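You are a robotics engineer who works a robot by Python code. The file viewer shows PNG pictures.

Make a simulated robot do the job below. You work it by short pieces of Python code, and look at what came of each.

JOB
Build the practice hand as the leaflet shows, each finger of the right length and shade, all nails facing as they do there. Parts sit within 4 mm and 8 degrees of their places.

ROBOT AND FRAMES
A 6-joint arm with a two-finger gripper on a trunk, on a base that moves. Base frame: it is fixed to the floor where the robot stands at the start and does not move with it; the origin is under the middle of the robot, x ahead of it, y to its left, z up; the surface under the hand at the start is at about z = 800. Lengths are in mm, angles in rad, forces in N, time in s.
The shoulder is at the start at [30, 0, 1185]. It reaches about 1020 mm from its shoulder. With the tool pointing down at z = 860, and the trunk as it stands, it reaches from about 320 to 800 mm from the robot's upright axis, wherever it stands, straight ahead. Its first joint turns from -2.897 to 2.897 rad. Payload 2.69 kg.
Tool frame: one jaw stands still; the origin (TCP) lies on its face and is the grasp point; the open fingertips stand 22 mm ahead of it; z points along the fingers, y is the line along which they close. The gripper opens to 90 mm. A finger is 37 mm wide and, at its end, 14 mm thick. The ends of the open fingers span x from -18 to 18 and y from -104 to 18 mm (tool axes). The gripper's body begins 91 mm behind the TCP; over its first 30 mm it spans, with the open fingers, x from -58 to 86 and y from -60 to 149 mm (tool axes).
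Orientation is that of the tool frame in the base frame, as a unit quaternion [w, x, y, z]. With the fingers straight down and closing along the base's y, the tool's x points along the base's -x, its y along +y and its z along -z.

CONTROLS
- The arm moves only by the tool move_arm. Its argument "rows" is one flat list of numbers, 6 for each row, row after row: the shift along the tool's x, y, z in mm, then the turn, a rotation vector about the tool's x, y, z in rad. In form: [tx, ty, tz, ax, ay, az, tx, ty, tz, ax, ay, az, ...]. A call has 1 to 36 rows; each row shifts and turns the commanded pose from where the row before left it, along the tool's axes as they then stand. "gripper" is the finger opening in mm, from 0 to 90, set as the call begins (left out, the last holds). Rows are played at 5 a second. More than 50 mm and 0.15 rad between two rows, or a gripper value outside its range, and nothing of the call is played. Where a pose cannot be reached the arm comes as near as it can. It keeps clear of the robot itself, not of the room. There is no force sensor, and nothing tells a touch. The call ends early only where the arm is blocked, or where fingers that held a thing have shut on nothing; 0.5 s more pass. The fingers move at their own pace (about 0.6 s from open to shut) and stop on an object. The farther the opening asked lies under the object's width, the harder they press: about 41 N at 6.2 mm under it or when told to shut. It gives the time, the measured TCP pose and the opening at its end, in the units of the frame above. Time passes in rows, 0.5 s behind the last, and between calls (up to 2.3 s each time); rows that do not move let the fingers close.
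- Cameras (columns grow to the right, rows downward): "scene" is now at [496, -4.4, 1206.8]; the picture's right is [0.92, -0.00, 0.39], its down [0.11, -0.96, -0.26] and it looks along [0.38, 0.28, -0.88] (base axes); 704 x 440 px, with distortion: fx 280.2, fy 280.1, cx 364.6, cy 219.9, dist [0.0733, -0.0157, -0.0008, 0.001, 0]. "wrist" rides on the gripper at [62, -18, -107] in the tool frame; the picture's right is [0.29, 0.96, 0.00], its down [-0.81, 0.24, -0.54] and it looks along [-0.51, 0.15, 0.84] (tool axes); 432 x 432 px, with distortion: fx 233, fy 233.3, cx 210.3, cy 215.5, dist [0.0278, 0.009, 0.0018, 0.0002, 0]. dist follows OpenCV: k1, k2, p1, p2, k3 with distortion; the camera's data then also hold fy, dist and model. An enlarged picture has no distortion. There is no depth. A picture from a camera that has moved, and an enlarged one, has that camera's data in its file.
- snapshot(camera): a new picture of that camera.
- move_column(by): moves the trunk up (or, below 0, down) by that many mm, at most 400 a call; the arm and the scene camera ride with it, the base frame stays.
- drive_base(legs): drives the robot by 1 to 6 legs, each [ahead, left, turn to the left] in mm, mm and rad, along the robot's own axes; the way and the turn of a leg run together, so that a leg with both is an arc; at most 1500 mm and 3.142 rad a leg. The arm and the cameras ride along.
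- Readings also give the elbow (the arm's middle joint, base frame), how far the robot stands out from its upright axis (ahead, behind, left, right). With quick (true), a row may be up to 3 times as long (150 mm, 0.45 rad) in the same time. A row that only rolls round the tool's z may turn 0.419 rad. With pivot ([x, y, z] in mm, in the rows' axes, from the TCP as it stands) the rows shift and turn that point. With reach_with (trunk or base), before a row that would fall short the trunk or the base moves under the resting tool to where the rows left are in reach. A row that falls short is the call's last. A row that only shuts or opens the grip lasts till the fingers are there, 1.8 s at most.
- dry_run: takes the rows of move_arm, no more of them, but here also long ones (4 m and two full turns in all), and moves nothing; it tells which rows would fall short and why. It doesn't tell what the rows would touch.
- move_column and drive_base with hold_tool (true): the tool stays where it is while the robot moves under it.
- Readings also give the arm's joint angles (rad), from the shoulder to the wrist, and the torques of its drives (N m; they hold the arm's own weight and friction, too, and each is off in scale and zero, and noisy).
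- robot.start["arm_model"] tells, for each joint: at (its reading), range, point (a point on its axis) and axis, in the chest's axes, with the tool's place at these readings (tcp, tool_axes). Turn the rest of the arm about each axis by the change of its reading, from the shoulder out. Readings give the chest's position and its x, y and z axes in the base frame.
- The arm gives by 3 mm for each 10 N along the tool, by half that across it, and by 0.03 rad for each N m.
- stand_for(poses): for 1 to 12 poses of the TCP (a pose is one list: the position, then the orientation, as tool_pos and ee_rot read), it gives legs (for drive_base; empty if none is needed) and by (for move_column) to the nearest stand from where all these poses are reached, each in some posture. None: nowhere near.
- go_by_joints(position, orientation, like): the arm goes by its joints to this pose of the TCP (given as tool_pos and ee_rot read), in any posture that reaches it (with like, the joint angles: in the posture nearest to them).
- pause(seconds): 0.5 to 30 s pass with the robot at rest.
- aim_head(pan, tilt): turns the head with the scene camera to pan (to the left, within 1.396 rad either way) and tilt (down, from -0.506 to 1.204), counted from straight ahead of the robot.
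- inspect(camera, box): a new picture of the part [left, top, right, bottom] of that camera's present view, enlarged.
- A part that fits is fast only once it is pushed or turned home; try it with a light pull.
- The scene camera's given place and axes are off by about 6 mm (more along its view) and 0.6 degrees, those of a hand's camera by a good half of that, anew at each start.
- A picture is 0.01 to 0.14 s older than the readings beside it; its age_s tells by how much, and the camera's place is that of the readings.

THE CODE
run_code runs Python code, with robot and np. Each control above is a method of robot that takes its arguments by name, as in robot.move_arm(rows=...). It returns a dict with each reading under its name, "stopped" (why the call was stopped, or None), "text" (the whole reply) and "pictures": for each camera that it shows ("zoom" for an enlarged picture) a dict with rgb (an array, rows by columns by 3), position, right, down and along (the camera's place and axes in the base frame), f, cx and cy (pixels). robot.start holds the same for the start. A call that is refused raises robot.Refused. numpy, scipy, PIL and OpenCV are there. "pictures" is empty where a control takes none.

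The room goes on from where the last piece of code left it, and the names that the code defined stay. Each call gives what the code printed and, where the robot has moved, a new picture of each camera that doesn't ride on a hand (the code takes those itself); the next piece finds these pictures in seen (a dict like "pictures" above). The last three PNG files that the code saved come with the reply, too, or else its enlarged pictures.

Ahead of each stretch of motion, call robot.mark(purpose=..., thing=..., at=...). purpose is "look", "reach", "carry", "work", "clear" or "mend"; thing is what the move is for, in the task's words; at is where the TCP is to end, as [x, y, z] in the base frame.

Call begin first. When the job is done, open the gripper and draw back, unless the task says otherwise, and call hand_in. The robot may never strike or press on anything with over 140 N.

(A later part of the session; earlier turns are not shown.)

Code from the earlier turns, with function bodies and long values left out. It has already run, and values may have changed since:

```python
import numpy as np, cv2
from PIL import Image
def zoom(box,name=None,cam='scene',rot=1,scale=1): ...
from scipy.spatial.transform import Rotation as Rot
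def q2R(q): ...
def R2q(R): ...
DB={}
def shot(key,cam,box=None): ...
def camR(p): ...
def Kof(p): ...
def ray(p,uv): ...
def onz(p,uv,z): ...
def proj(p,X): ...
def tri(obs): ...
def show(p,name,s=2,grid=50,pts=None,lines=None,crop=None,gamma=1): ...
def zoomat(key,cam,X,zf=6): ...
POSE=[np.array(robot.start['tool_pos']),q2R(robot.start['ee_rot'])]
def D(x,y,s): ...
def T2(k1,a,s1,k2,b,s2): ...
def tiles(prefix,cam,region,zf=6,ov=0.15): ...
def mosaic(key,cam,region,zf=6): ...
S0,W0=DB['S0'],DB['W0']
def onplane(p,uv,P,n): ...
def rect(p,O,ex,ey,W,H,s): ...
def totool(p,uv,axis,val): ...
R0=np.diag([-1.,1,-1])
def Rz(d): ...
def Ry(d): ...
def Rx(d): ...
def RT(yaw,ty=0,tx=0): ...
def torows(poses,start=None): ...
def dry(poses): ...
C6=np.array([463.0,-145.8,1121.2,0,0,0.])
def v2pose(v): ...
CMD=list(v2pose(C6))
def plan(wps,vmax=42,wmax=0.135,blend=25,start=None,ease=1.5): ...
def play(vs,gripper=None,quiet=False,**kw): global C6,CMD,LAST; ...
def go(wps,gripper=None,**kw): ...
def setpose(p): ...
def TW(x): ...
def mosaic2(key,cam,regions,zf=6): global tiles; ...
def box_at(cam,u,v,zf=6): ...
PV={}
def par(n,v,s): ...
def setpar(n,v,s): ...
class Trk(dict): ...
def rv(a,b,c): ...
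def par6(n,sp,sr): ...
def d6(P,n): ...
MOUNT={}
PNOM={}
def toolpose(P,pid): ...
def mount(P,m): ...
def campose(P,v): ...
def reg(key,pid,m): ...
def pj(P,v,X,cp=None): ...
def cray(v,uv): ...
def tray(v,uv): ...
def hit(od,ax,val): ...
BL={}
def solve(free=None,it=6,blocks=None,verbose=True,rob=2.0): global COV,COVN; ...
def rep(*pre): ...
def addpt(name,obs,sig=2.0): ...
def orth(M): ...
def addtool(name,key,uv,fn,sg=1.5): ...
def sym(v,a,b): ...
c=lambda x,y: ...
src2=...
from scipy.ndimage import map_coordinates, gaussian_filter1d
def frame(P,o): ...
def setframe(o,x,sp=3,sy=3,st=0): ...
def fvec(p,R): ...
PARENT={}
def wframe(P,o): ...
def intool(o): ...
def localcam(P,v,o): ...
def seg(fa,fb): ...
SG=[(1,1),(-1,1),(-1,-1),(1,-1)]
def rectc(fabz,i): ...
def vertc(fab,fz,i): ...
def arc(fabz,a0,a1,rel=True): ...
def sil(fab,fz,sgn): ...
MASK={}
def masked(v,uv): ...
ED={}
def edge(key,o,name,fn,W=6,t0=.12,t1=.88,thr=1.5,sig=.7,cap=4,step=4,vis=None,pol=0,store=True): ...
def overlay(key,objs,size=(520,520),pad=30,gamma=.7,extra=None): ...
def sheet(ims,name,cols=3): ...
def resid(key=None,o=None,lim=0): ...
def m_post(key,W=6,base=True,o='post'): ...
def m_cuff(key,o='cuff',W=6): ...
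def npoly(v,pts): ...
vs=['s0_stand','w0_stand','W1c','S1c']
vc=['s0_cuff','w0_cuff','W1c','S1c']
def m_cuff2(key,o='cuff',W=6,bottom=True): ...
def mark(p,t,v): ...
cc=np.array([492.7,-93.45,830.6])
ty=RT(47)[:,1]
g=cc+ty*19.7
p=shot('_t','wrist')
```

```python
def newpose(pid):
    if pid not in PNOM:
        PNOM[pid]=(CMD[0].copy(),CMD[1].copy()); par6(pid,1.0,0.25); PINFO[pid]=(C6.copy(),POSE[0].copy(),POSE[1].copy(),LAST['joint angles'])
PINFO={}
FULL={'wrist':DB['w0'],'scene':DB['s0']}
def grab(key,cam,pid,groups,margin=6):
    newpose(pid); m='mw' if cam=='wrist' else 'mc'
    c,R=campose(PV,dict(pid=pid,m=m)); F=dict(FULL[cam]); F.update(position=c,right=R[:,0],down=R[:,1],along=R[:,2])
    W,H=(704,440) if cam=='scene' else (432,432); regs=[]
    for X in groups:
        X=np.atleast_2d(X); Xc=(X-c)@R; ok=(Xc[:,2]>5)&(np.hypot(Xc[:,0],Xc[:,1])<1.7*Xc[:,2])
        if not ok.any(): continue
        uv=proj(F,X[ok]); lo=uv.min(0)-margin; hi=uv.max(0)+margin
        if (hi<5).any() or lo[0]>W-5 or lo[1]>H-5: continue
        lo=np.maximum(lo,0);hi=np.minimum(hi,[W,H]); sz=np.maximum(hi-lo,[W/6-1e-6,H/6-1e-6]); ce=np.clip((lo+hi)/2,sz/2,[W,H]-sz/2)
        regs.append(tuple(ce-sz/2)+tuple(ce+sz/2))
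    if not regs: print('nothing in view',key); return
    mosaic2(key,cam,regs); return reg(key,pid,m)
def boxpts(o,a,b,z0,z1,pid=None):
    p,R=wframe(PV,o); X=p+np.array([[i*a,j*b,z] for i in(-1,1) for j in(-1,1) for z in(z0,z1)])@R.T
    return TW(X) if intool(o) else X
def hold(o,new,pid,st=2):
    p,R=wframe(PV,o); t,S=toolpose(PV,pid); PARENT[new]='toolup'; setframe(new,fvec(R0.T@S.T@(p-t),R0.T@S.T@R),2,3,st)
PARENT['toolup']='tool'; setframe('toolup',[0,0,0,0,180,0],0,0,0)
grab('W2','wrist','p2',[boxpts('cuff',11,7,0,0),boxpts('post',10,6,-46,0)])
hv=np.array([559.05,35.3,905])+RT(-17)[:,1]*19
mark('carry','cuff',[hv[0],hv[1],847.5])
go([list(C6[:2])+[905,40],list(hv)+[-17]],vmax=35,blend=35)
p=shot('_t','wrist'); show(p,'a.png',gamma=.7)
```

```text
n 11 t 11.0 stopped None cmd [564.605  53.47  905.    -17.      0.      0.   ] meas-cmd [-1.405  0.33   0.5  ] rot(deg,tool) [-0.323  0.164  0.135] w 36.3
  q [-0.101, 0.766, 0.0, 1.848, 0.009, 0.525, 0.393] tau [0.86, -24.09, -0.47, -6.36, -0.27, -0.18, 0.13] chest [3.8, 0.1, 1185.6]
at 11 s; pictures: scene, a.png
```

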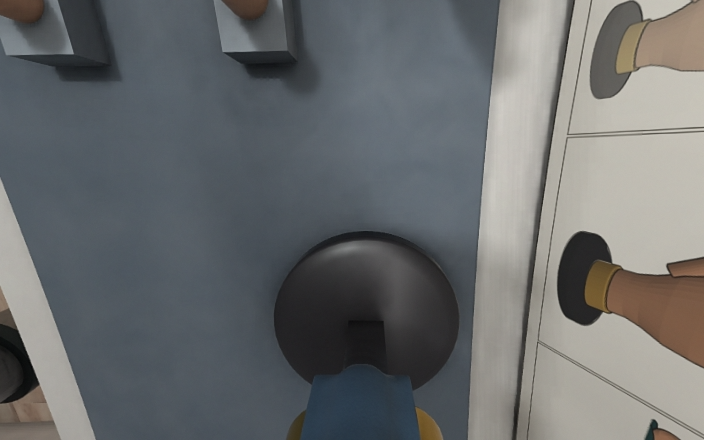

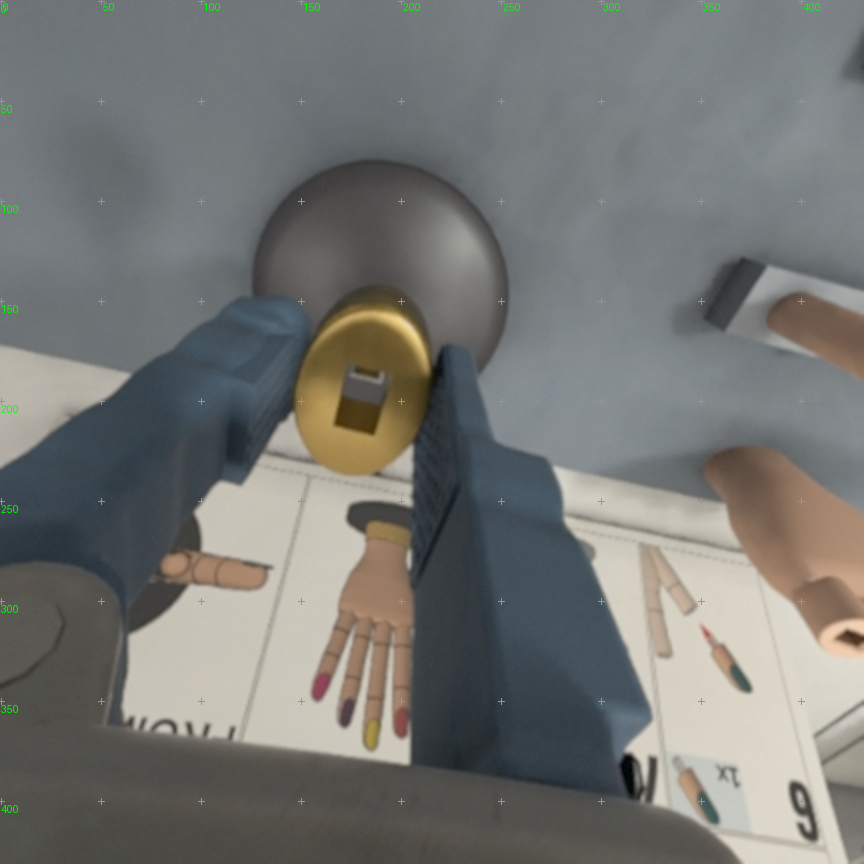

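```python
def PT(n): return np.array([PV[n+'.'+a] for a in 'xyz'])
a,b,c=PT('R1a'),PT('R1b'),PT('R1c'); d=(c-a); yaw=np.degrees(np.arctan2(d[1],d[0])); print(np.linalg.norm(d),np.linalg.norm(a-b),yaw)
setframe('rack1',list(((a+b)/2+d/2)[:2])+[824.5,yaw]); 
a,b=PT('R2a'),PT('R2b'); c=hit(cray(DB['S1a'],D(457,129,.5)),2,825); d=c-a; yaw=np.degrees(np.arctan2(d[1],d[0])); print(np.linalg.norm(d),np.linalg.norm(a-b),yaw)
setframe('rack2',list(((a+b)/2+d/2)[:2])+[824.5,yaw])
setpar('rd.a',100,3);setpar('rd.b',14,1)
OCC={}
def occl(o,skip=()):
    def vis(X,c):
        p,R=wframe(PV,o); Xw=p+X@R.T; cw=p+R@c; ok=np.ones(len(X),bool)
        for n,(oo,r,z0,z1) in OCC.items():
            if n in skip or intool(oo)!=intool(o): continue
            q,S=wframe(PV,oo); A=(Xw-q)@S; C=S.T@(cw-q); dd=C-A
            ta=(z0-A[:,2])/dd[:,2]; tb=(z1-A[:,2])/dd[:,2]; lo=np.maximum(np.minimum(ta,tb),0); hi=np.minimum(np.maximum(ta,tb),1)
            t=np.clip(-(A[:,:2]*dd[:,:2]).sum(1)/(dd[:,:2]**2).sum(1),lo,hi)
            ok&=~((hi>lo)&(np.linalg.norm(A[:,:2]+t[:,None]*dd[:,:2],axis=1)<r))
        return ok
    return vis
def m_rack(key,o,W=6):
    c,_=localcam(PV,DB[key],o); ff=[c[1]>14,c[0]<-100,c[1]<-14,c[0]>100]; ab=lambda P:(P['rd.a'],P['rd.b'])
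    for i in range(4):
        edge(key,o,f'top{i}',rectc(lambda P:(P['rd.a'],P['rd.b'],0),i),W,t0=.02 if i%2==0 else .1,t1=.98 if i%2==0 else .9,vis=occl(o),cap=6)
        if ff[i]!=ff[i-1]: edge(key,o,f'v{i}',vertc(ab,lambda P:(0,-14),i),W,vis=occl(o),cap=2)
for i,L in enumerate([50,26,40,26,40]):
    PARENT[f'slot1{i}']='rack1'; setframe(f'slot1{i}',[-80+40*i,0,0],0,0,0); OCC[f'seg{i}']=(f'slot1{i}',11.5,0,L+1)
    PARENT[f'slot2{i}']='rack2'; setframe(f'slot2{i}',[-80+40*i,0,0],0,0,0); OCC[f'tip{i}']=(f'slot2{i}',12.5,0,50)
grab('W3','wrist','p3',[TW([[-12,-26,5],[12,-12,5]]),boxpts('rack1',100,14,-19,40),[[640,215,806],[660,270,806],[655,215,910],[670,290,910]],boxpts('post',40,40,-46,-46)])
grab('S3','scene','p3',[boxpts('post',12,8,-46,0),boxpts('rack1',100,14,-19,0),boxpts('rack2',100,14,-19,0),TW([[-30,-19,15],[30,-19,15]])])
hold('cuff','cuffh','p2')
for W in (12,6,4):
    for k in ['S0','W0','S1a','W3','S3']:
        m_rack(k,'rack1',W)
        if k!='W3': m_rack(k,'rack2',W)
    m_post('S3',W); m_cuff('W3','cuffh',W+4); 
    if W<10:
        for i in (0,2,3): edge('W3','post',f'top{i}',rectc(lambda P:(P['pd.a1'],P['pd.b1'],0),i),4,t0={0:.03,2:.85,3:.1}[i],t1={0:.15,2:.97,3:.9}[i])
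    solve(it=4)
rep('rack1','rack2','rd','post','cuffh','p0','p1','p3','mw','mc');resid(lim=1.2)
sheet([overlay('W3',['cuffh']),overlay('S3',['post']),overlay('S3',['rack1','rack2']),overlay('W3',['rack1']),overlay('S0',['rack1','rack2']),overlay('S1a',['rack1','rack2'])],'a.png')
```

```text
200.09700876403267 27.880087691443766 74.95365867439838
197.77912832444457 27.613085681711368 75.02030047420926
solve n 2266 med|r| 0.26 step 0.132
solve n 2359 med|r| 0.23 step 0.17
solve n 2363 med|r| 0.24 step 0.054
rack1 x=581.56(1.03) y=280.34(1.09) z=823.35(0.74) yaw=74.87(0.16) ry=0.00 rx=0.00
rack2 x=494.75(1.06) y=303.78(1.12) z=823.37(0.74) yaw=74.89(0.16) ry=0.00 rx=0.00
rd a=99.94(0.30) b=13.97(0.04)
post x=559.08(0.54) y=34.51(0.59) z=868.42(0.65) yaw=-16.96(0.22) ry=0.00 rx=0.00
cuffh x=0.14(0.33) y=-18.81(0.31) z=-3.28(0.70) yaw=-0.16(0.31) ry=0.34(0.56) rx=-0.12(0.93)
p0 0=0.14(0.51) 1=-0.17(0.52) 2=-0.29(0.59) 3=0.00(0.08) 4=0.01(0.08) 5=-0.01(0.08)
p1 0=-0.09(0.47) 1=-0.18(0.45) 2=0.09(0.49) 3=-0.03(0.08) 4=0.04(0.08) 5=0.01(0.08)
p3 0=-0.21(0.59) 1=0.96(0.58) 2=0.70(0.50) 3=0.47(0.11) 4=-0.02(0.11) 5=0.06(0.08)
mw 0=1.97(0.30) 1=-3.00(0.38) 2=-2.91(0.64) 3=0.07(0.09) 4=-0.11(0.11) 5=-0.16(0.14)
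mc 0=-1.82(0.29) 1=-4.60(0.45) 2=7.87(0.54) 3=0.10(0.13) 4=-0.72(0.11) 5=0.04(0.15)
s0_stand:post:top1 1.2 | s0_stand:post:top3 1.5 | W1c:post:top0 1.5 | W1c:post:top3 -2.7 | S3:post:v1 1.2 | W3:post:top3 -1.3
at 11 s; pictures: a.png
```

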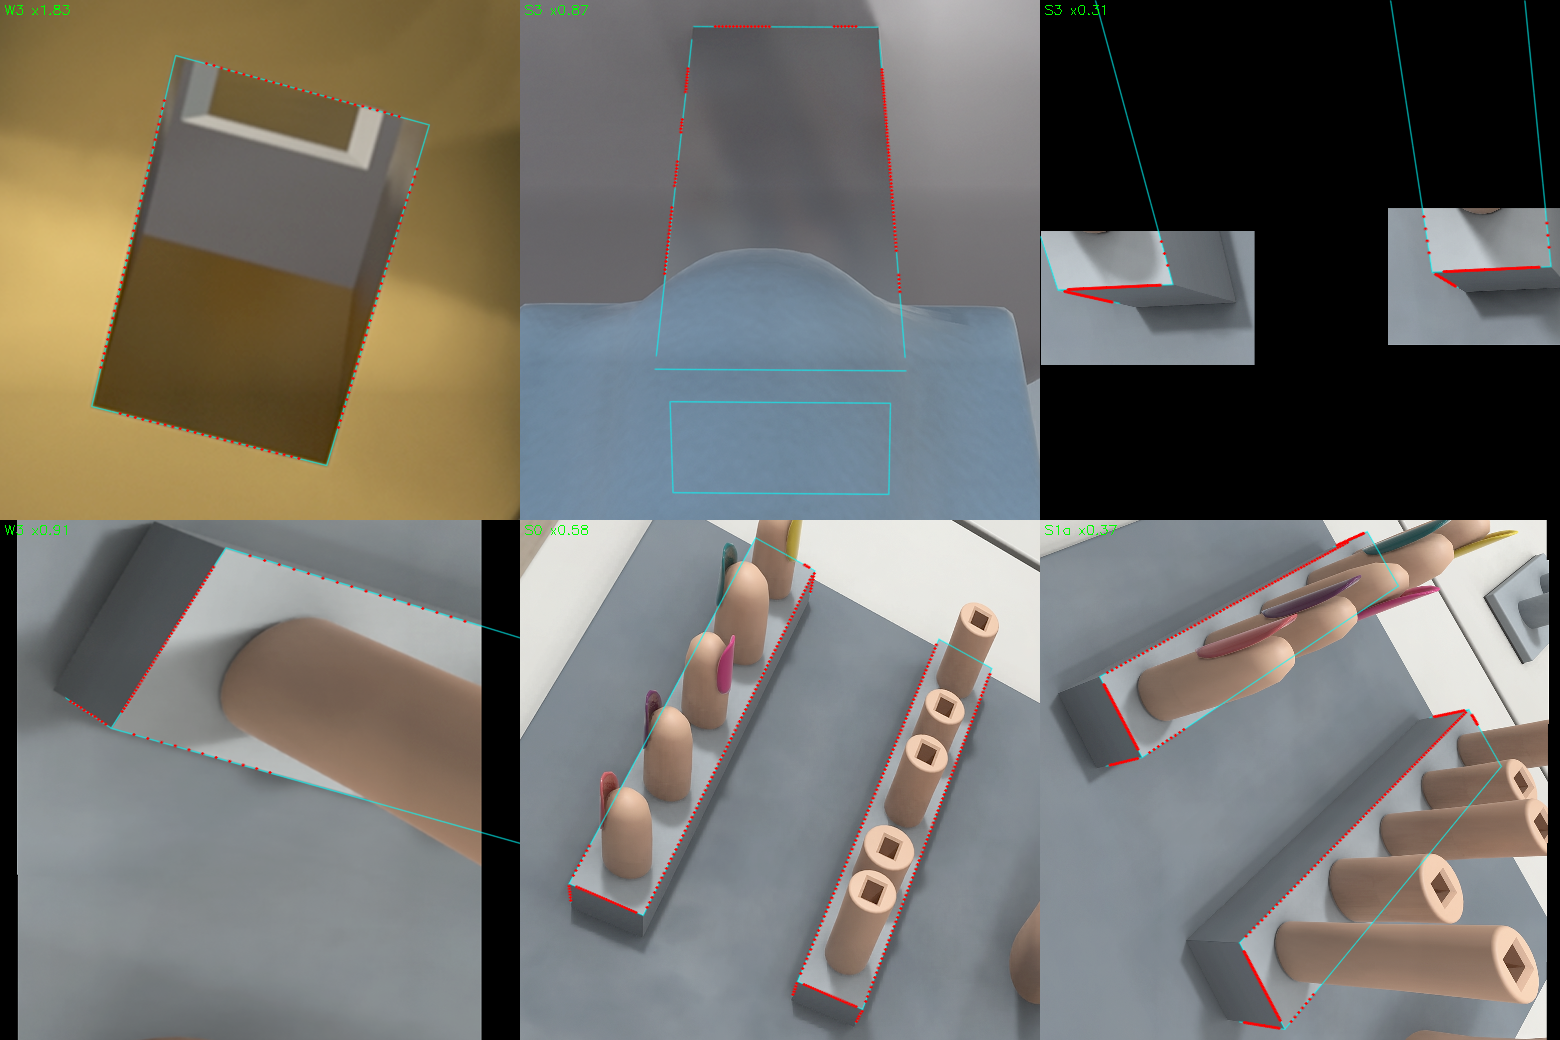

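```python
def worldof(o,pid):
    p,R=wframe(PV,o)
    if intool(o): t,S=toolpose(PV,pid); return t+S@p,S@R
    return p,R
def rel(a,b,pid):
    p,R=worldof(a,pid); q,S=worldof(b,pid); return np.array(fvec(S.T@(p-q),S.T@R))
edge('W3','cuffh','hb3',rectc(lambda P:(P['cd.a'],P['cd.b'],-P['cd.H2']),3),10) if 'cd.H2' in PV else setpar('cd.H2',20,.3)
edge('W3','cuffh','hb3',rectc(lambda P:(P['cd.a'],P['cd.b'],-P['cd.H2']),3),10)
edge('W1c','cuff','hb3',rectc(lambda P:(P['cd.a'],P['cd.b'],-P['cd.H2']),3),6,thr=.7)
for i in (0,2,3): edge('W3','post',f'ch{i}',rectc(lambda P:(P['pd.a2'],P['pd.b2'],-P['pd.h']),i),4,t0={0:.03,2:.85,3:.1}[i],t1={0:.15,2:.97,3:.9}[i])
for W in(15,5): m_post('W2',W); m_cuff('W2','cuffh',W); solve()
print(rel('cuffh','post','p3')); rep('p2','p3','cd','cuffh','mw','mc'); resid('W3');resid('W2')
sheet([overlay('W3',['cuffh','post']),overlay('W2',['post']),overlay('W2',['cuffh'])],'a.png')
for k in ['W0','W1','W1c','W2','W3']:
    v=DB[k]; P_,R_=v['cmd']; print(k,R_.T@(v['position']-P_),np.degrees(Rot.from_matrix(R_.T@camR(v)@MOUNT['mw'][1].T).as_rotvec()))
for k in ['S1c','S3']:
    v=DB[k]; P_,R_=v['cmd']; print(k,R_.T@(v['position']-P_),np.degrees(Rot.from_matrix(R_.T@camR(v)@MOUNT['mc'][1].T).as_rotvec()))
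```

```text
solve n 2678 med|r| 0.24 step 0.056
solve n 2677 med|r| 0.23 step 0.016
[-0.053  1.846 33.709 -0.125 -0.312 -0.627]
p2 0=-1.51(0.64) 1=-0.02(0.60) 2=0.39(0.69) 3=-0.26(0.16) 4=0.01(0.22) 5=-0.18(0.21)
p3 0=0.23(0.58) 1=1.35(0.56) 2=0.94(0.46) 3=0.58(0.10) 4=0.07(0.11) 5=0.08(0.08)
cd a=10.23(0.03) b=6.24(0.02) A1=27.62 B1=17.87 A2=27.77 B2=18.79 H=19.88 H2=19.16(0.14)
cuffh x=0.67(0.20) y=-18.74(0.31) z=-4.07(0.55) yaw=-0.14(0.25) ry=-0.38(0.21) rx=-0.05(0.68)
mw 0=2.01(0.29) 1=-3.09(0.38) 2=-3.10(0.62) 3=0.04(0.09) 4=-0.05(0.10) 5=-0.17(0.14)
mc 0=-1.63(0.28) 1=-4.59(0.44) 2=7.53(0.54) 3=0.25(0.13) 4=-0.62(0.11) 5=0.03(0.15)
W3:rack1:top0 0.6 | W3:rack1:top1 0.0 | W3:rack1:top2 0.5 | W3:rack1:v2 -0.5 | W3:cuffh:h0 -0.4 | W3:cuffh:h1 0.1 | W3:cuffh:h2 -0.1 | W3:cuffh:h3 -0.2 | W3:post:top2 -0.6 | W3:post:top3 -4.0 | W3:cuffh:hb3 -0.1 | W3:post:ch0 0.3 | W3:post:ch2 0.3 | W3:post:ch3 1.0
W2:post:v1 -0.1 | W2:post:b1 0.4 | W2:post:b2 -0.1 | W2:post:v3 -0.3 | W2:cuffh:h0 0.1 | W2:cuffh:h1 0.2 | W2:cuffh:h2 -0.2 | W2:cuffh:h3 0.5
W0 [  62.2  -18.2 -106.5] [ 0.017 -0.002 -0.102]
W1 [  61.671  -17.298 -108.8  ] [ 0.002 -0.02  -0.01 ]
W1c [  61.136  -15.97  -108.5  ] [-0.019  0.022  0.111]
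W2 [  61.653  -15.389 -108.9  ] [-0.115  0.11  -0.233]
W3 [  63.377  -17.776 -107.7  ] [-0.077  0.215  0.18 ]
S1c [ -0.631  89.229 -65.   ] [ 0. -0. -0.]
S3 [  1.81   88.676 -65.3  ] [-0.069  0.112  0.122]
at 11 s; pictures: a.png
```

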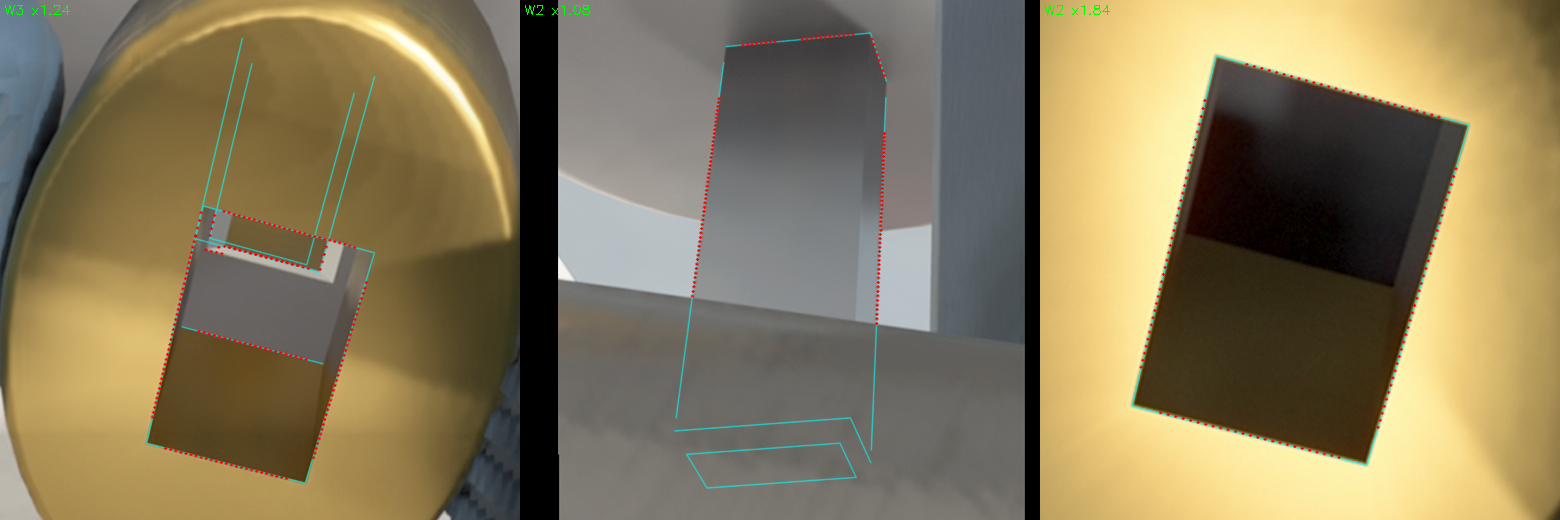

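```python
src2=src2.replace("    im=cv2.warpAffine(v['rgb'],M,size","    OVM[key]=M\n    im=cv2.warpAffine(v['rgb'],M,size")
OVM={}
exec(src2[src2.index('def overlay'):src2.index('def sheet')])
def OV(key,x,y): M=OVM[key]; return (np.array([x,y])-M[:,2])/M[0,0]
def addobj(key,o,name,uv,fn,sg=1.0):
    def f(P,v=DB[key],q=np.array(uv,float)): return (pj(P,v,fn(P),localcam(P,v,o))[0]-q)/sg
    BL[('o',key,o,name)]=f
def drop(key=None,o=None,kind=None,name=None):
    for k in [k for k in BL if len(k)==4 and key in(None,k[1]) and o in(None,k[2]) and kind in(None,k[0]) and name in(None,k[3])]: BL.pop(k)
overlay('W3',['cuffh','post']); drop('W3','post')
for nm,xy,fn in [('a',(208,251),lambda P:[P['pd.a2'],-P['pd.b2'],-P['pd.h']]),('b',(334,284),lambda P:[P['pd.a2'],P['pd.b2'],-P['pd.h']]),('c',(227,246),lambda P:[P['pd.a1'],-P['pd.b1'],0]),('d',(320,271),lambda P:[P['pd.a1'],P['pd.b1'],0])]: addobj('W3','post',nm,OV('W3',*xy),fn)
solve(rob=20);solve()
for i in (0,2,3):
    kw=dict(t0={0:.03,2:.85,3:.1}[i],t1={0:.15,2:.97,3:.9}[i])
    edge('W3','post',f'ch{i}',rectc(lambda P:(P['pd.a2'],P['pd.b2'],-P['pd.h']),i),3,**kw); edge('W3','post',f'top{i}',rectc(lambda P:(P['pd.a1'],P['pd.b1'],0),i),3,**kw)
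drop('W3','post','o'); m_post('S3',4); solve()
print(rel('cuffh','post','p3')); rep('p0','p1','p2','p3','post','cuffh','mw','mc'); resid(lim=.9)
sheet([overlay('W3',['cuffh','post']),overlay('S3',['post'])],'a.png')
```

```text
solve n 2637 med|r| 0.22 step 0.0
solve n 2637 med|r| 0.19 step 0.36
solve n 2683 med|r| 0.19 step 0.056
[-0.062  0.028 32.554 -0.28  -0.421  0.168]
p0 0=0.63(0.50) 1=-0.20(0.49) 2=0.16(0.59) 3=0.09(0.08) 4=0.04(0.08) 5=0.02(0.08)
p1 0=0.15(0.44) 1=0.02(0.42) 2=-0.10(0.45) 3=0.02(0.08) 4=0.02(0.08) 5=0.04(0.08)
p2 0=-1.48(0.64) 1=0.24(0.59) 2=0.20(0.69) 3=-0.16(0.16) 4=0.01(0.22) 5=-0.22(0.21)
p3 0=-0.33(0.57) 1=0.01(0.55) 2=-0.05(0.46) 3=-0.16(0.10) 4=-0.07(0.11) 5=0.04(0.08)
post x=559.53(0.52) y=35.28(0.57) z=868.22(0.62) yaw=-16.91(0.21) ry=0.00 rx=0.00
cuffh x=0.73(0.20) y=-18.78(0.30) z=-4.13(0.55) yaw=-0.16(0.25) ry=-0.35(0.21) rx=0.00(0.68)
mw 0=2.03(0.29) 1=-3.22(0.38) 2=-3.41(0.62) 3=0.07(0.09) 4=0.00(0.10) 5=-0.12(0.14)
mc 0=-1.94(0.28) 1=-3.70(0.44) 2=7.13(0.53) 3=0.07(0.13) 4=-0.75(0.11) 5=0.09(0.15)
w0_stand:post:top0 -0.9 | W1c:post:top3 -5.5 | W3:post:ch3 -1.0
at 11 s; pictures: a.png
```

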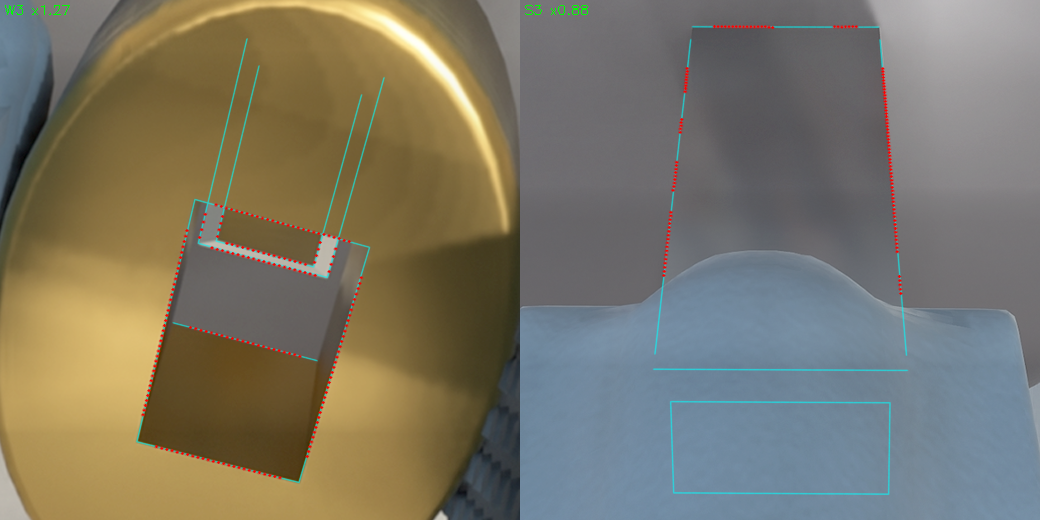

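```python
BL.pop(('e','W1c','post','top3'))
v=C6.copy(); v[2]=886; v[3]+=0.25
go([v],vmax=9)
def quick(name='a.png',box=(130,130,250,250),gamma=.7):
    p=shot('_t','wrist',box); show(p,name,gamma=gamma,grid=0)
quick()
```

```text
n 4 t 12.1 stopped None cmd [564.605  53.47  886.    -16.75    0.      0.   ] meas-cmd [-1.905  1.53   1.9  ] rot(deg,tool) [-0.147 -0.21  -0.068] w 36.3
  q [-0.101, 0.799, 0.0, 1.85, 0.002, 0.485, 0.391] tau [1.9, -23.87, -0.64, -5.75, -0.19, -0.09, 0.14] chest [4.0, 0.3, 1185.6]
at 12 s; pictures: scene, a.png
```

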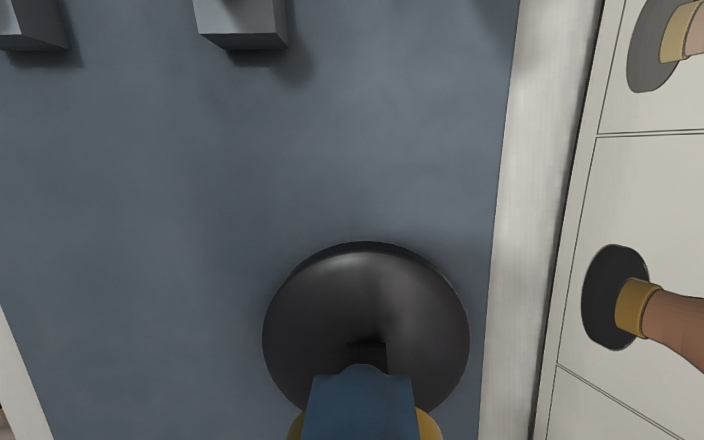

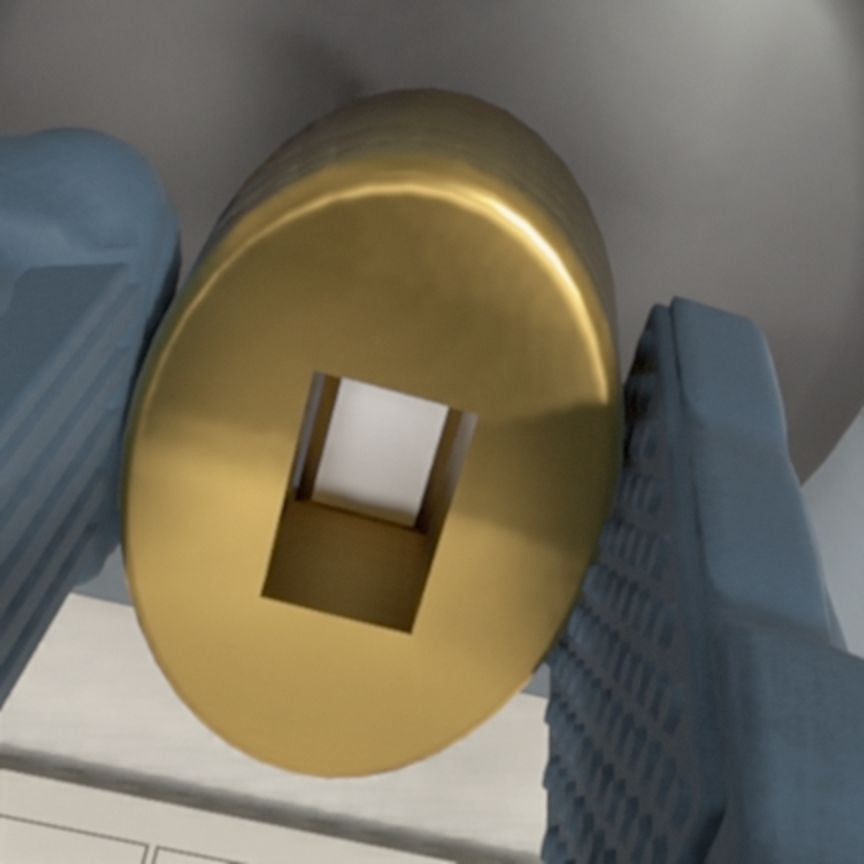

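```python
v=C6.copy()
mark('work','cuff',[v[0],v[1],843])
play([np.r_[v[:2],z,v[3:]] for z in (878,867,856,849,845.5,843)])
grab('W4','wrist','p4',[TW([[-12,-26,5],[12,-12,5],[-12,-26,-23]]),boxpts('rack1',100,14,-19,0)[:4]])
grab('S4','scene','p4',[boxpts('rack1',100,14,-19,0)[:4]])
def copyframe(a,b,sp=1,sr=1):
    PARENT[b]=PARENT[a]; setframe(b,fvec(*frame(PV,a)),sp,sr,sr)
copyframe('cuffh','cuffh4'); setpar('p4.2',3,2)
for i in range(4): edge('W4','post',f'top{i}',rectc(lambda P:(P['pd.a1'],P['pd.b1'],0),i),6)
m_cuff('W4','cuffh4',5); m_rack('W4','rack1',10)
sheet([overlay('W4',['cuffh4','post']),overlay('W4',['rack1'])],'b.png')
quick()
```

```text
n 6 t 13.6 stopped None cmd [564.605  53.47  843.    -16.75    0.      0.   ] meas-cmd [-3.505  2.63   4.3  ] rot(deg,tool) [ 0.017  0.113 -0.068] w 36.3
  q [-0.101, 0.888, 0.0, 1.822, 0.002, 0.429, 0.391] tau [2.35, -21.4, -0.46, -4.55, -0.32, -0.4, 0.17] chest [3.4, 0.1, 1185.7]
at 14 s; pictures: scene, b.png, a.png
```

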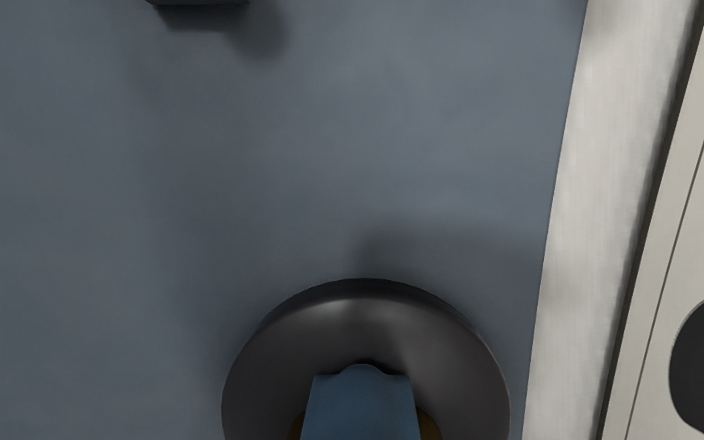

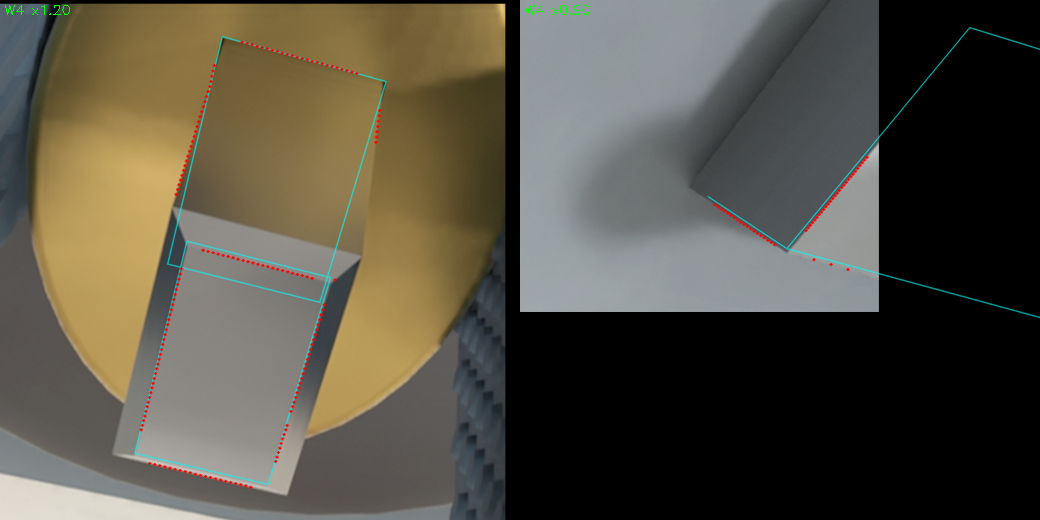

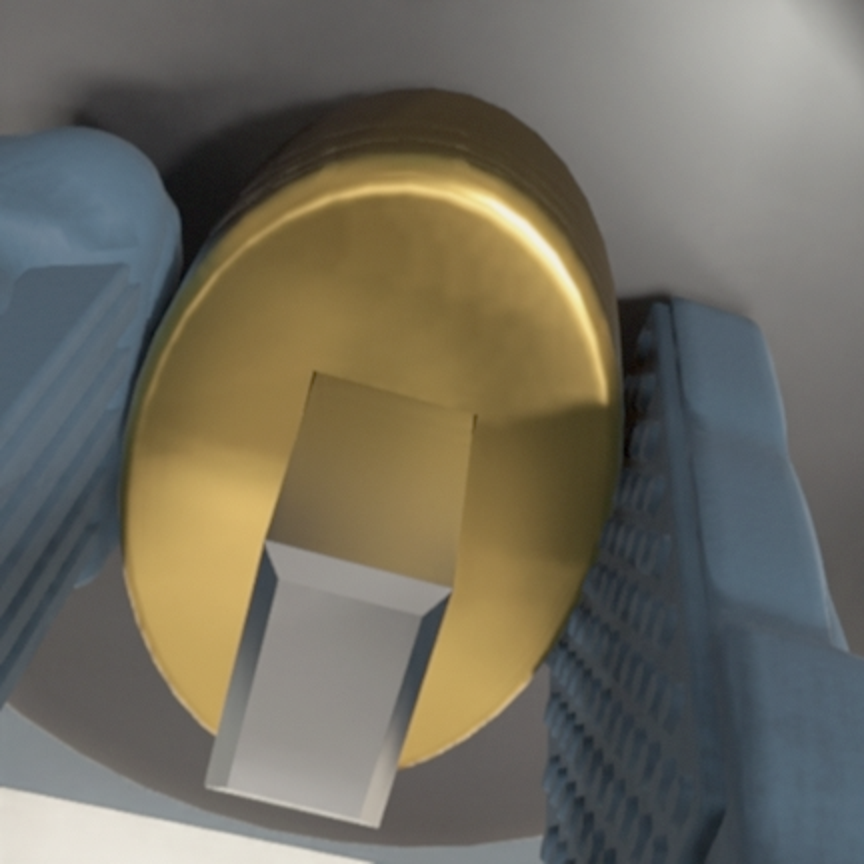

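```python
def fit_cuffpost(key,pid,z0):
    setpar(pid+'.2',z0,2); o='cuff_'+pid; copyframe('cuffh',o,.3,.3)
    for W in (10,5,3):
        for i in range(4): edge(key,'post',f'top{i}',rectc(lambda P:(P['pd.a1'],P['pd.b1'],0),i),W if i!=3 else 3)
        for i in range(3): edge(key,'post',f'ch{i}',rectc(lambda P:(P['pd.a2'],P['pd.b2'],-P['pd.h']),i),W)
        edge(key,o,'h1',rectc(lambda P:(P['cd.a'],P['cd.b'],0),1),4,thr=.7); m_rack(key,'rack1',W+2)
        solve(free=lambda n:n.startswith(pid+'.') or n.startswith(o+'.'),verbose=False)
    print(rel(o,'post',pid)); rep(pid); resid(key,lim=1)
drop('W4'); fit_cuffpost('W4','p4',3)
v=C6.copy()
play([np.r_[v[:2],z,v[3:]] for z in (841,839.5)])
grab('W5','wrist','p5',[TW([[-12,-26,5],[12,-12,5],[-12,-26,-23]]),boxpts('rack1',100,14,-19,0)[:4]]); fit_cuffpost('W5','p5',6.5)
play([np.r_[v[:2],z,v[3:]] for z in (845,848)])
grab('W6','wrist','p6',[TW([[-12,-26,5],[12,-12,5],[-12,-26,-23]]),boxpts('rack1',100,14,-19,0)[:4]]); fit_cuffpost('W6','p6',-1)
sheet([overlay(k,['post']) for k in('W4','W5','W6')],'b.png')
```

```text
[  0.167   0.03  -26.828   0.07   -0.111  -0.026]
p4 0=-0.19(0.12) 1=-0.02(0.01) 2=2.51(0.13) 3=0.02(0.08) 4=0.24(0.14) 5=-0.04(0.07)
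W4:post:ch0 1.1 | W4:post:ch2 1.1
n 2 t 14.2 stopped None cmd [564.605  53.47  839.5   -16.75    0.      0.   ] meas-cmd [-3.405  2.63   7.7  ] rot(deg,tool) [ 0.13   0.097 -0.068] w 36.3
  q [-0.103, 0.89, 0.0, 1.819, -0.003, 0.433, 0.396] tau [0.22, -18.24, -0.51, -4.75, 0.02, -0.79, 0.12] chest [2.3, -0.0, 1184.5]
[  0.2     0.029 -26.862   0.043  -0.135  -0.065]
p5 0=-0.15(0.12) 1=-0.03(0.01) 2=5.96(0.14) 3=0.06(0.08) 4=0.21(0.14) 5=-0.02(0.07)
W5:post:ch0 1.2 | W5:post:ch2 1.1
n 2 t 15.1 stopped None cmd [564.605  53.47  848.    -16.75    0.      0.   ] meas-cmd [-0.705  0.23   1.   ] rot(deg,tool) [-0.097  0.13  -0.068] w 36.3
  q [-0.099, 0.88, 0.0, 1.827, 0.003, 0.429, 0.389] tau [1.4, -25.38, -0.54, -5.91, -0.33, 0.06, 0.12] chest [4.5, 0.3, 1184.2]
[  0.346  -0.296 -24.647   0.012  -0.1     0.066]
p6 0=-0.09(0.12) 1=-0.40(0.01) 2=-0.28(0.14) 3=-0.08(0.08) 4=0.25(0.14) 5=0.03(0.07)
W6:post:ch0 1.3 | W6:post:ch2 1.2
at 15 s; pictures: scene, b.png
```

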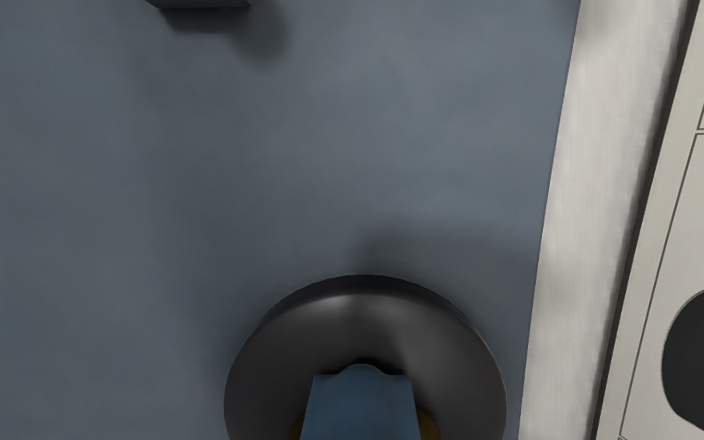

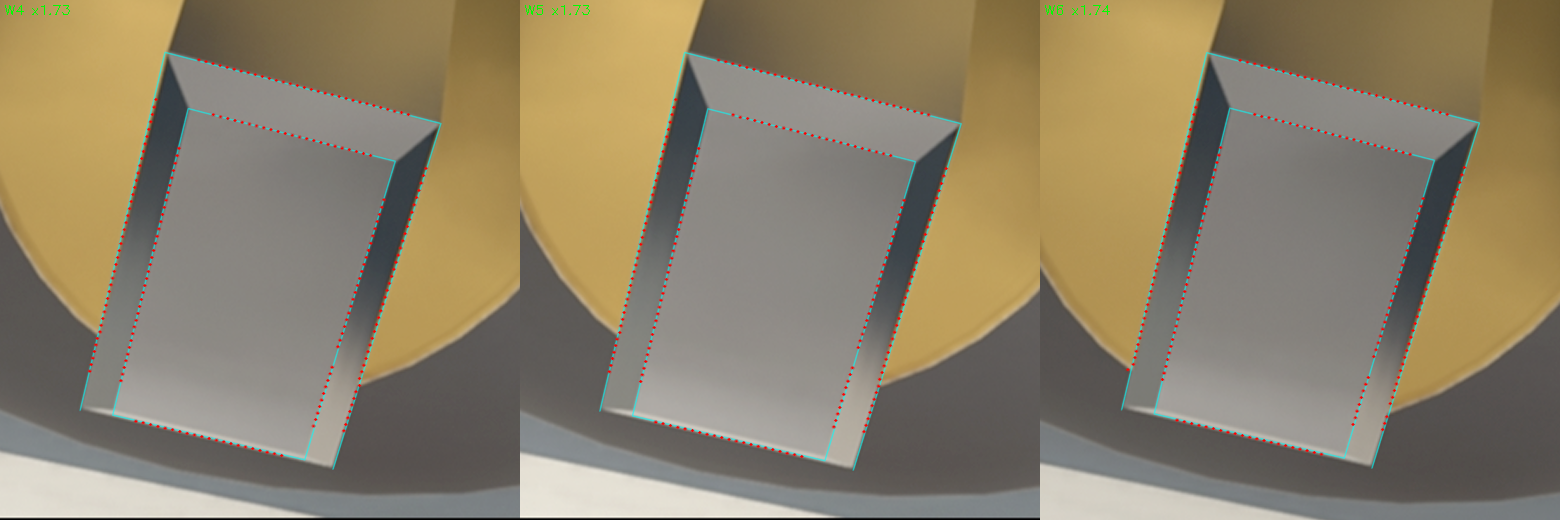

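```python
v=C6.copy()
mark('work','cuff',[v[0],v[1],845.5])
play([np.r_[v[:2],z,v[3:]] for z in (858,876,891,894,890,884,872,858,850,846.5)])
G=lambda:[TW([[-12,-26,5],[12,-12,5],[-12,-26,-23]]),boxpts('rack1',100,14,-19,0)[:4]]
grab('W7','wrist','p7',G()); fit_cuffpost('W7','p7',0)
play([np.r_[v[:2],z,v[3:]] for z in (843,839,836)])
grab('W8','wrist','p8',G()); fit_cuffpost('W8','p8',9.4)
play([np.r_[v[:2],z,v[3:]] for z in (843,846.7)])
grab('W9','wrist','p9',G()); fit_cuffpost('W9','p9',-.6)
```

```text
n 10 t 17.3 stopped None cmd [564.605  53.47  846.5   -16.75    0.      0.   ] meas-cmd [-1.805  0.93   1.9  ] rot(deg,tool) [-0.097  0.13  -0.068] w 36.3
  q [-0.101, 0.881, 0.0, 1.827, 0.003, 0.429, 0.389] tau [2.01, -24.22, -0.54, -5.36, -0.38, -0.13, 0.19] chest [4.3, 0.3, 1184.3]
[  0.083  -0.282 -24.809   0.04   -0.089   0.056]
p7 0=-0.36(0.12) 1=-0.30(0.01) 2=1.05(0.14) 3=-0.06(0.08) 4=0.26(0.14) 5=-0.02(0.07)
W7:post:ch0 1.2 | W7:post:ch2 1.2
n 3 t 18.0 stopped None cmd [564.605  53.47  836.    -16.75    0.      0.   ] meas-cmd [-2.005  0.03  11.9  ] rot(deg,tool) [ 0.13   0.097 -0.068] w 36.3
  q [-0.101, 0.892, 0.0, 1.817, -0.003, 0.433, 0.396] tau [2.78, -14.78, -0.51, -3.64, -0.5, -1.28, 0.06] chest [2.2, 1.1, 1185.3]
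[  0.014  -0.268 -26.883   0.021  -0.15   -0.1  ]
p8 0=-0.43(0.12) 1=-0.25(0.01) 2=9.42(0.14) 3=0.10(0.08) 4=0.20(0.14) 5=-0.01(0.07)
W8:post:ch0 1.1 | W8:post:ch2 1.1
n 2 t 18.6 stopped None cmd [564.605  53.47  846.7   -16.75    0.      0.   ] meas-cmd [-2.305  1.23   0.   ] rot(deg,tool) [0.017 0.113 0.159] w 36.3
  q [-0.101, 0.887, 0.0, 1.82, 0.003, 0.433, 0.391] tau [1.64, -26.69, -0.51, -7.14, -0.24, -0.64, 0.09] chest [4.1, 0.6, 1184.7]
[  0.553   0.009 -26.76   -0.026  -0.031  -0.01 ]
p9 0=0.26(0.12) 1=-0.18(0.01) 2=-1.09(0.14) 3=0.02(0.08) 4=0.32(0.14) 5=0.03(0.07)
W9:post:ch0 1.2 | W9:post:ch2 1.2
at 19 s; pictures: scene, 245_zoom.png, 246_zoom.png, 247_zoom.png
```

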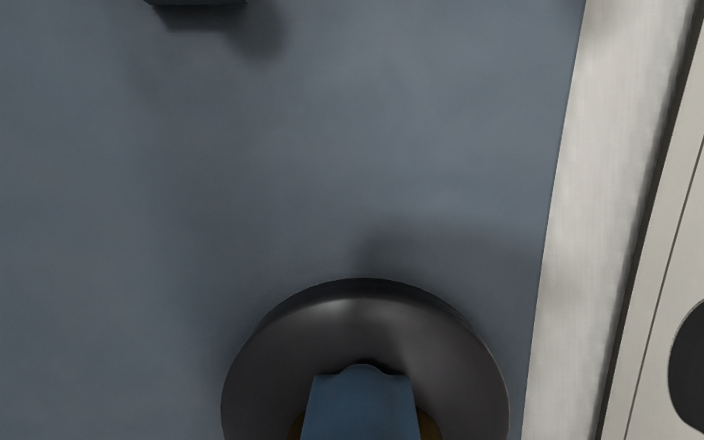

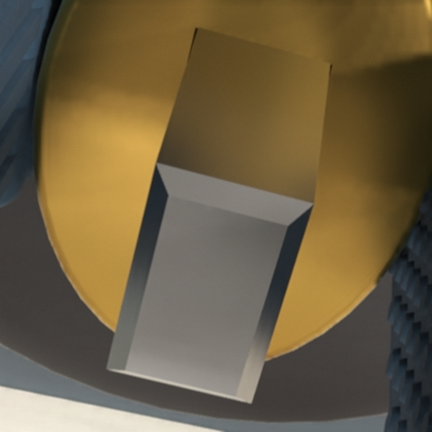

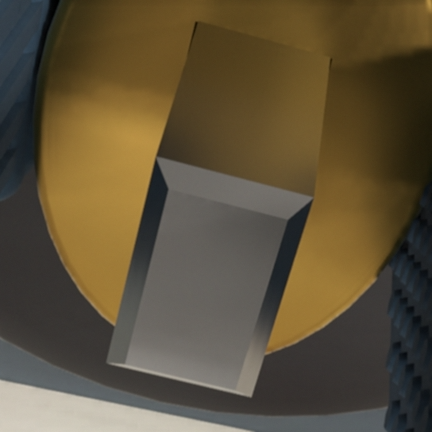

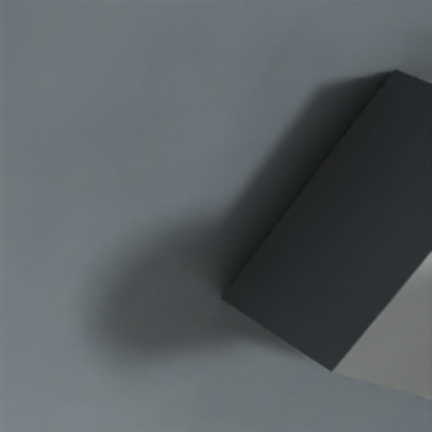

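```python
src2=src2.replace("vis=None,pol=0,store=True):","vis=None,pol=0,shift=(0,0)):").replace("nm=np.c_[-tg[:,1],tg[:,0]]\n","nm=np.c_[-tg[:,1],tg[:,0]]; uv=uv+shift\n")
exec(src2[src2.index('def edge'):src2.index('def overlay')])
def coarse(key,o,curves,Rs=25):
    v=DB[key]; cp=localcam(PV,v,o); U=[];N=[]
    for name,fn,kw in curves:
        X=fn(PV,cp[0],np.linspace(0,1,25))
        if (((X-cp[0])@cp[1])[:,2]<5).any(): continue
        L=np.linalg.norm(np.diff(pj(PV,v,X,cp),axis=0),axis=1).sum()
        t=np.linspace(kw.get('t0',.12),kw.get('t1',.88),int(np.clip(L/4,6,30))); X=fn(PV,cp[0],t); uv=pj(PV,v,X,cp); tg=pj(PV,v,fn(PV,cp[0],t+1e-4),cp)-uv; tg/=np.linalg.norm(tg,axis=1)[:,None]
        ok=~masked(v,uv)
        if kw.get('vis'): ok&=kw['vis'](X,cp[0])
        U.append(uv[ok]);N.append(np.c_[-tg[:,1],tg[:,0]][ok])
    if not U: return None
    U=np.vstack(U);N=np.vstack(N); H,W=v['rgb'].shape[:2]
    ok=(U[:,0]>0)&(U[:,1]>0)&(U[:,0]<W-1)&(U[:,1]<H-1); U,N=U[ok],N[ok]
    ok=v['rgb'][U[:,1].astype(int),U[:,0].astype(int)].sum(1)>0; U,N=U[ok],N[ok]
    if len(U)<12: return None
    lo=np.floor(U.min(0)-Rs-8).astype(int); sz=np.ceil(U.max(0)+Rs+8).astype(int)-lo
    im=cv2.warpAffine(v['rgb'],np.array([[1.,0,-lo[0]],[0,1,-lo[1]]]),tuple(int(s) for s in sz)); val=cv2.erode((im.sum(2)>0).astype(np.uint8),np.ones((11,11)))
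    im=cv2.GaussianBlur(im.astype(np.float32),(0,0),1.5); gx=cv2.Sobel(im,cv2.CV_32F,1,0)/8*val[...,None]; gy=cv2.Sobel(im,cv2.CV_32F,0,1)/8*val[...,None]
    S=np.zeros((2*Rs+1,2*Rs+1))
    for (u,w),n in zip(np.round(U-lo).astype(int),N):
        S+=np.sqrt(np.linalg.norm(gx[w-Rs:w+Rs+1,u-Rs:u+Rs+1]*n[0]+gy[w-Rs:w+Rs+1,u-Rs:u+Rs+1]*n[1],axis=2))
    j,i=np.unravel_index(S.argmax(),S.shape); return np.array([i-Rs,j-Rs],float)
def match(key,o,curves,W=4,Rs=0):
    drop(key,o,'e')
    for k in [k for k in ED if k[1]==key and k[2]==o]: ED.pop(k)
    sh=coarse(key,o,curves,Rs) if Rs else np.zeros(2)
    if sh is None: return None
    for name,fn,kw in curves: edge(key,o,name,fn,W=min(W,kw.get('Wmax',99)),shift=sh,**{k:x for k,x in kw.items() if k!='Wmax'})
    return sh
for n,x in dict(a1=4.2,b1=3.2,a2=5.4,b2=4.4,h=1.3,e=.4).items(): setpar('sk.'+n,x,.7)
def c_sock(key,o,rn,L=None,skip=(),bottom=False,top=True):
    c,_=localcam(PV,DB[key],o); vis=occl(o,skip); C=[]
    Lf=(lambda P:P[L]) if isinstance(L,str) else (lambda P:L)
    if top:
        for i,d in enumerate([c[1],-c[0],-c[1],c[0]]):
            if d<0.75*c[2]: C.append((f'in{i}',rectc(lambda P:(P['sk.a1'],P['sk.b1'],-P['sk.h']),i),dict(vis=vis,t0=.2,t1=.8,Wmax=3)))
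            if d<0.6*c[2] or d>1.15*c[2]: C.append((f'out{i}',rectc(lambda P:(P['sk.a2'],P['sk.b2'],0),i),dict(vis=vis,t0=.2,t1=.8,Wmax=2.5,thr=1)))
        C.append(('far',arc(lambda P:(P[rn]-P['sk.e'],P[rn]-P['sk.e'],0),110,250),dict(vis=vis,t0=0,t1=1,sig=1.2)))
    if L is not None:
        for s in(1,-1): C.append((f'sil{s}',sil(lambda P:(P[rn],P[rn]),lambda P:(-1.5,-Lf(P)+1.5),s),dict(vis=vis,t0=0,t1=1,cap=6,sig=1)))
        if bottom: C.append(('bot',arc(lambda P:(P[rn],P[rn],-Lf(P)+.6),-60,60),dict(vis=vis,t0=0,t1=1,sig=1.2,thr=1)))
    return C
setpar('rr.f',9,1);setpar('rr.t',10,1)
SL=[48,26,38,26,38]
for i,L in enumerate(SL):
    o=f'seg{i}'; PARENT[o]='rack1'; setframe(o,[-80+40*i,0,L],3,1,.5)
for Rs in (14,5,0):
    for i,L in enumerate(SL):
        o=f'seg{i}'; OCC[o]=(o,10.8 if i==1 else 9.8,-PV[o+'.z'],.3)
    for i,L in enumerate(SL):
        o=f'seg{i}'
        for k in ['S0','W0','S1a']: match(k,o,c_sock(k,o,'rr.t' if i==1 else 'rr.f',o+'.z',skip=(o,),bottom=True),4,Rs)
    solve(free=lambda n:n[:3] in('seg','sk.','rr.'))
rep(*[f'seg{i}' for i in range(5)],'sk','rr')
sheet([overlay(k,[f'seg{i}' for i in range(5)],(520,800)) for k in['S0','W0','S1a']],'a.png')
show(S0,'b.png',2,crop=(1050,500,1450,1020)); show(W0,'c.png',2,crop=(1240,1400,1640,1800))
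```

```text
solve n 1598 med|r| 0.48 step 0.168
solve n 1620 med|r| 0.48 step 0.101
solve n 1577 med|r| 0.41 step 0.141
seg0 x=-80.13(0.11) y=-0.06(0.04) z=47.28(0.05) yaw=0.01(0.74) ry=0.27(0.21) rx=0.19(0.10)
seg1 x=-40.05(0.06) y=-0.03(0.03) z=26.12(0.03) yaw=0.12(0.51) ry=0.23(0.24) rx=0.13(0.19)
seg2 x=0.40(0.14) y=-0.07(0.03) z=39.31(0.13) yaw=0.19(0.70) ry=0.72(0.34) rx=0.11(0.13)
seg3 x=40.14(0.08) y=-0.03(0.03) z=26.08(0.04) yaw=-0.06(0.57) ry=0.28(0.24) rx=0.03(0.20)
seg4 x=80.50(0.20) y=-0.05(0.04) z=39.83(0.15) yaw=-0.00(0.68) ry=0.50(0.39) rx=0.10(0.13)
sk a1=4.28(0.06) b1=3.23(0.02) a2=5.26(0.04) b2=4.30(0.02) h=0.94(0.03) e=0.31(0.06)
rr f=8.84(0.02) t=10.30(0.04)
at 19 s; pictures: a.png, b.png, c.png
```

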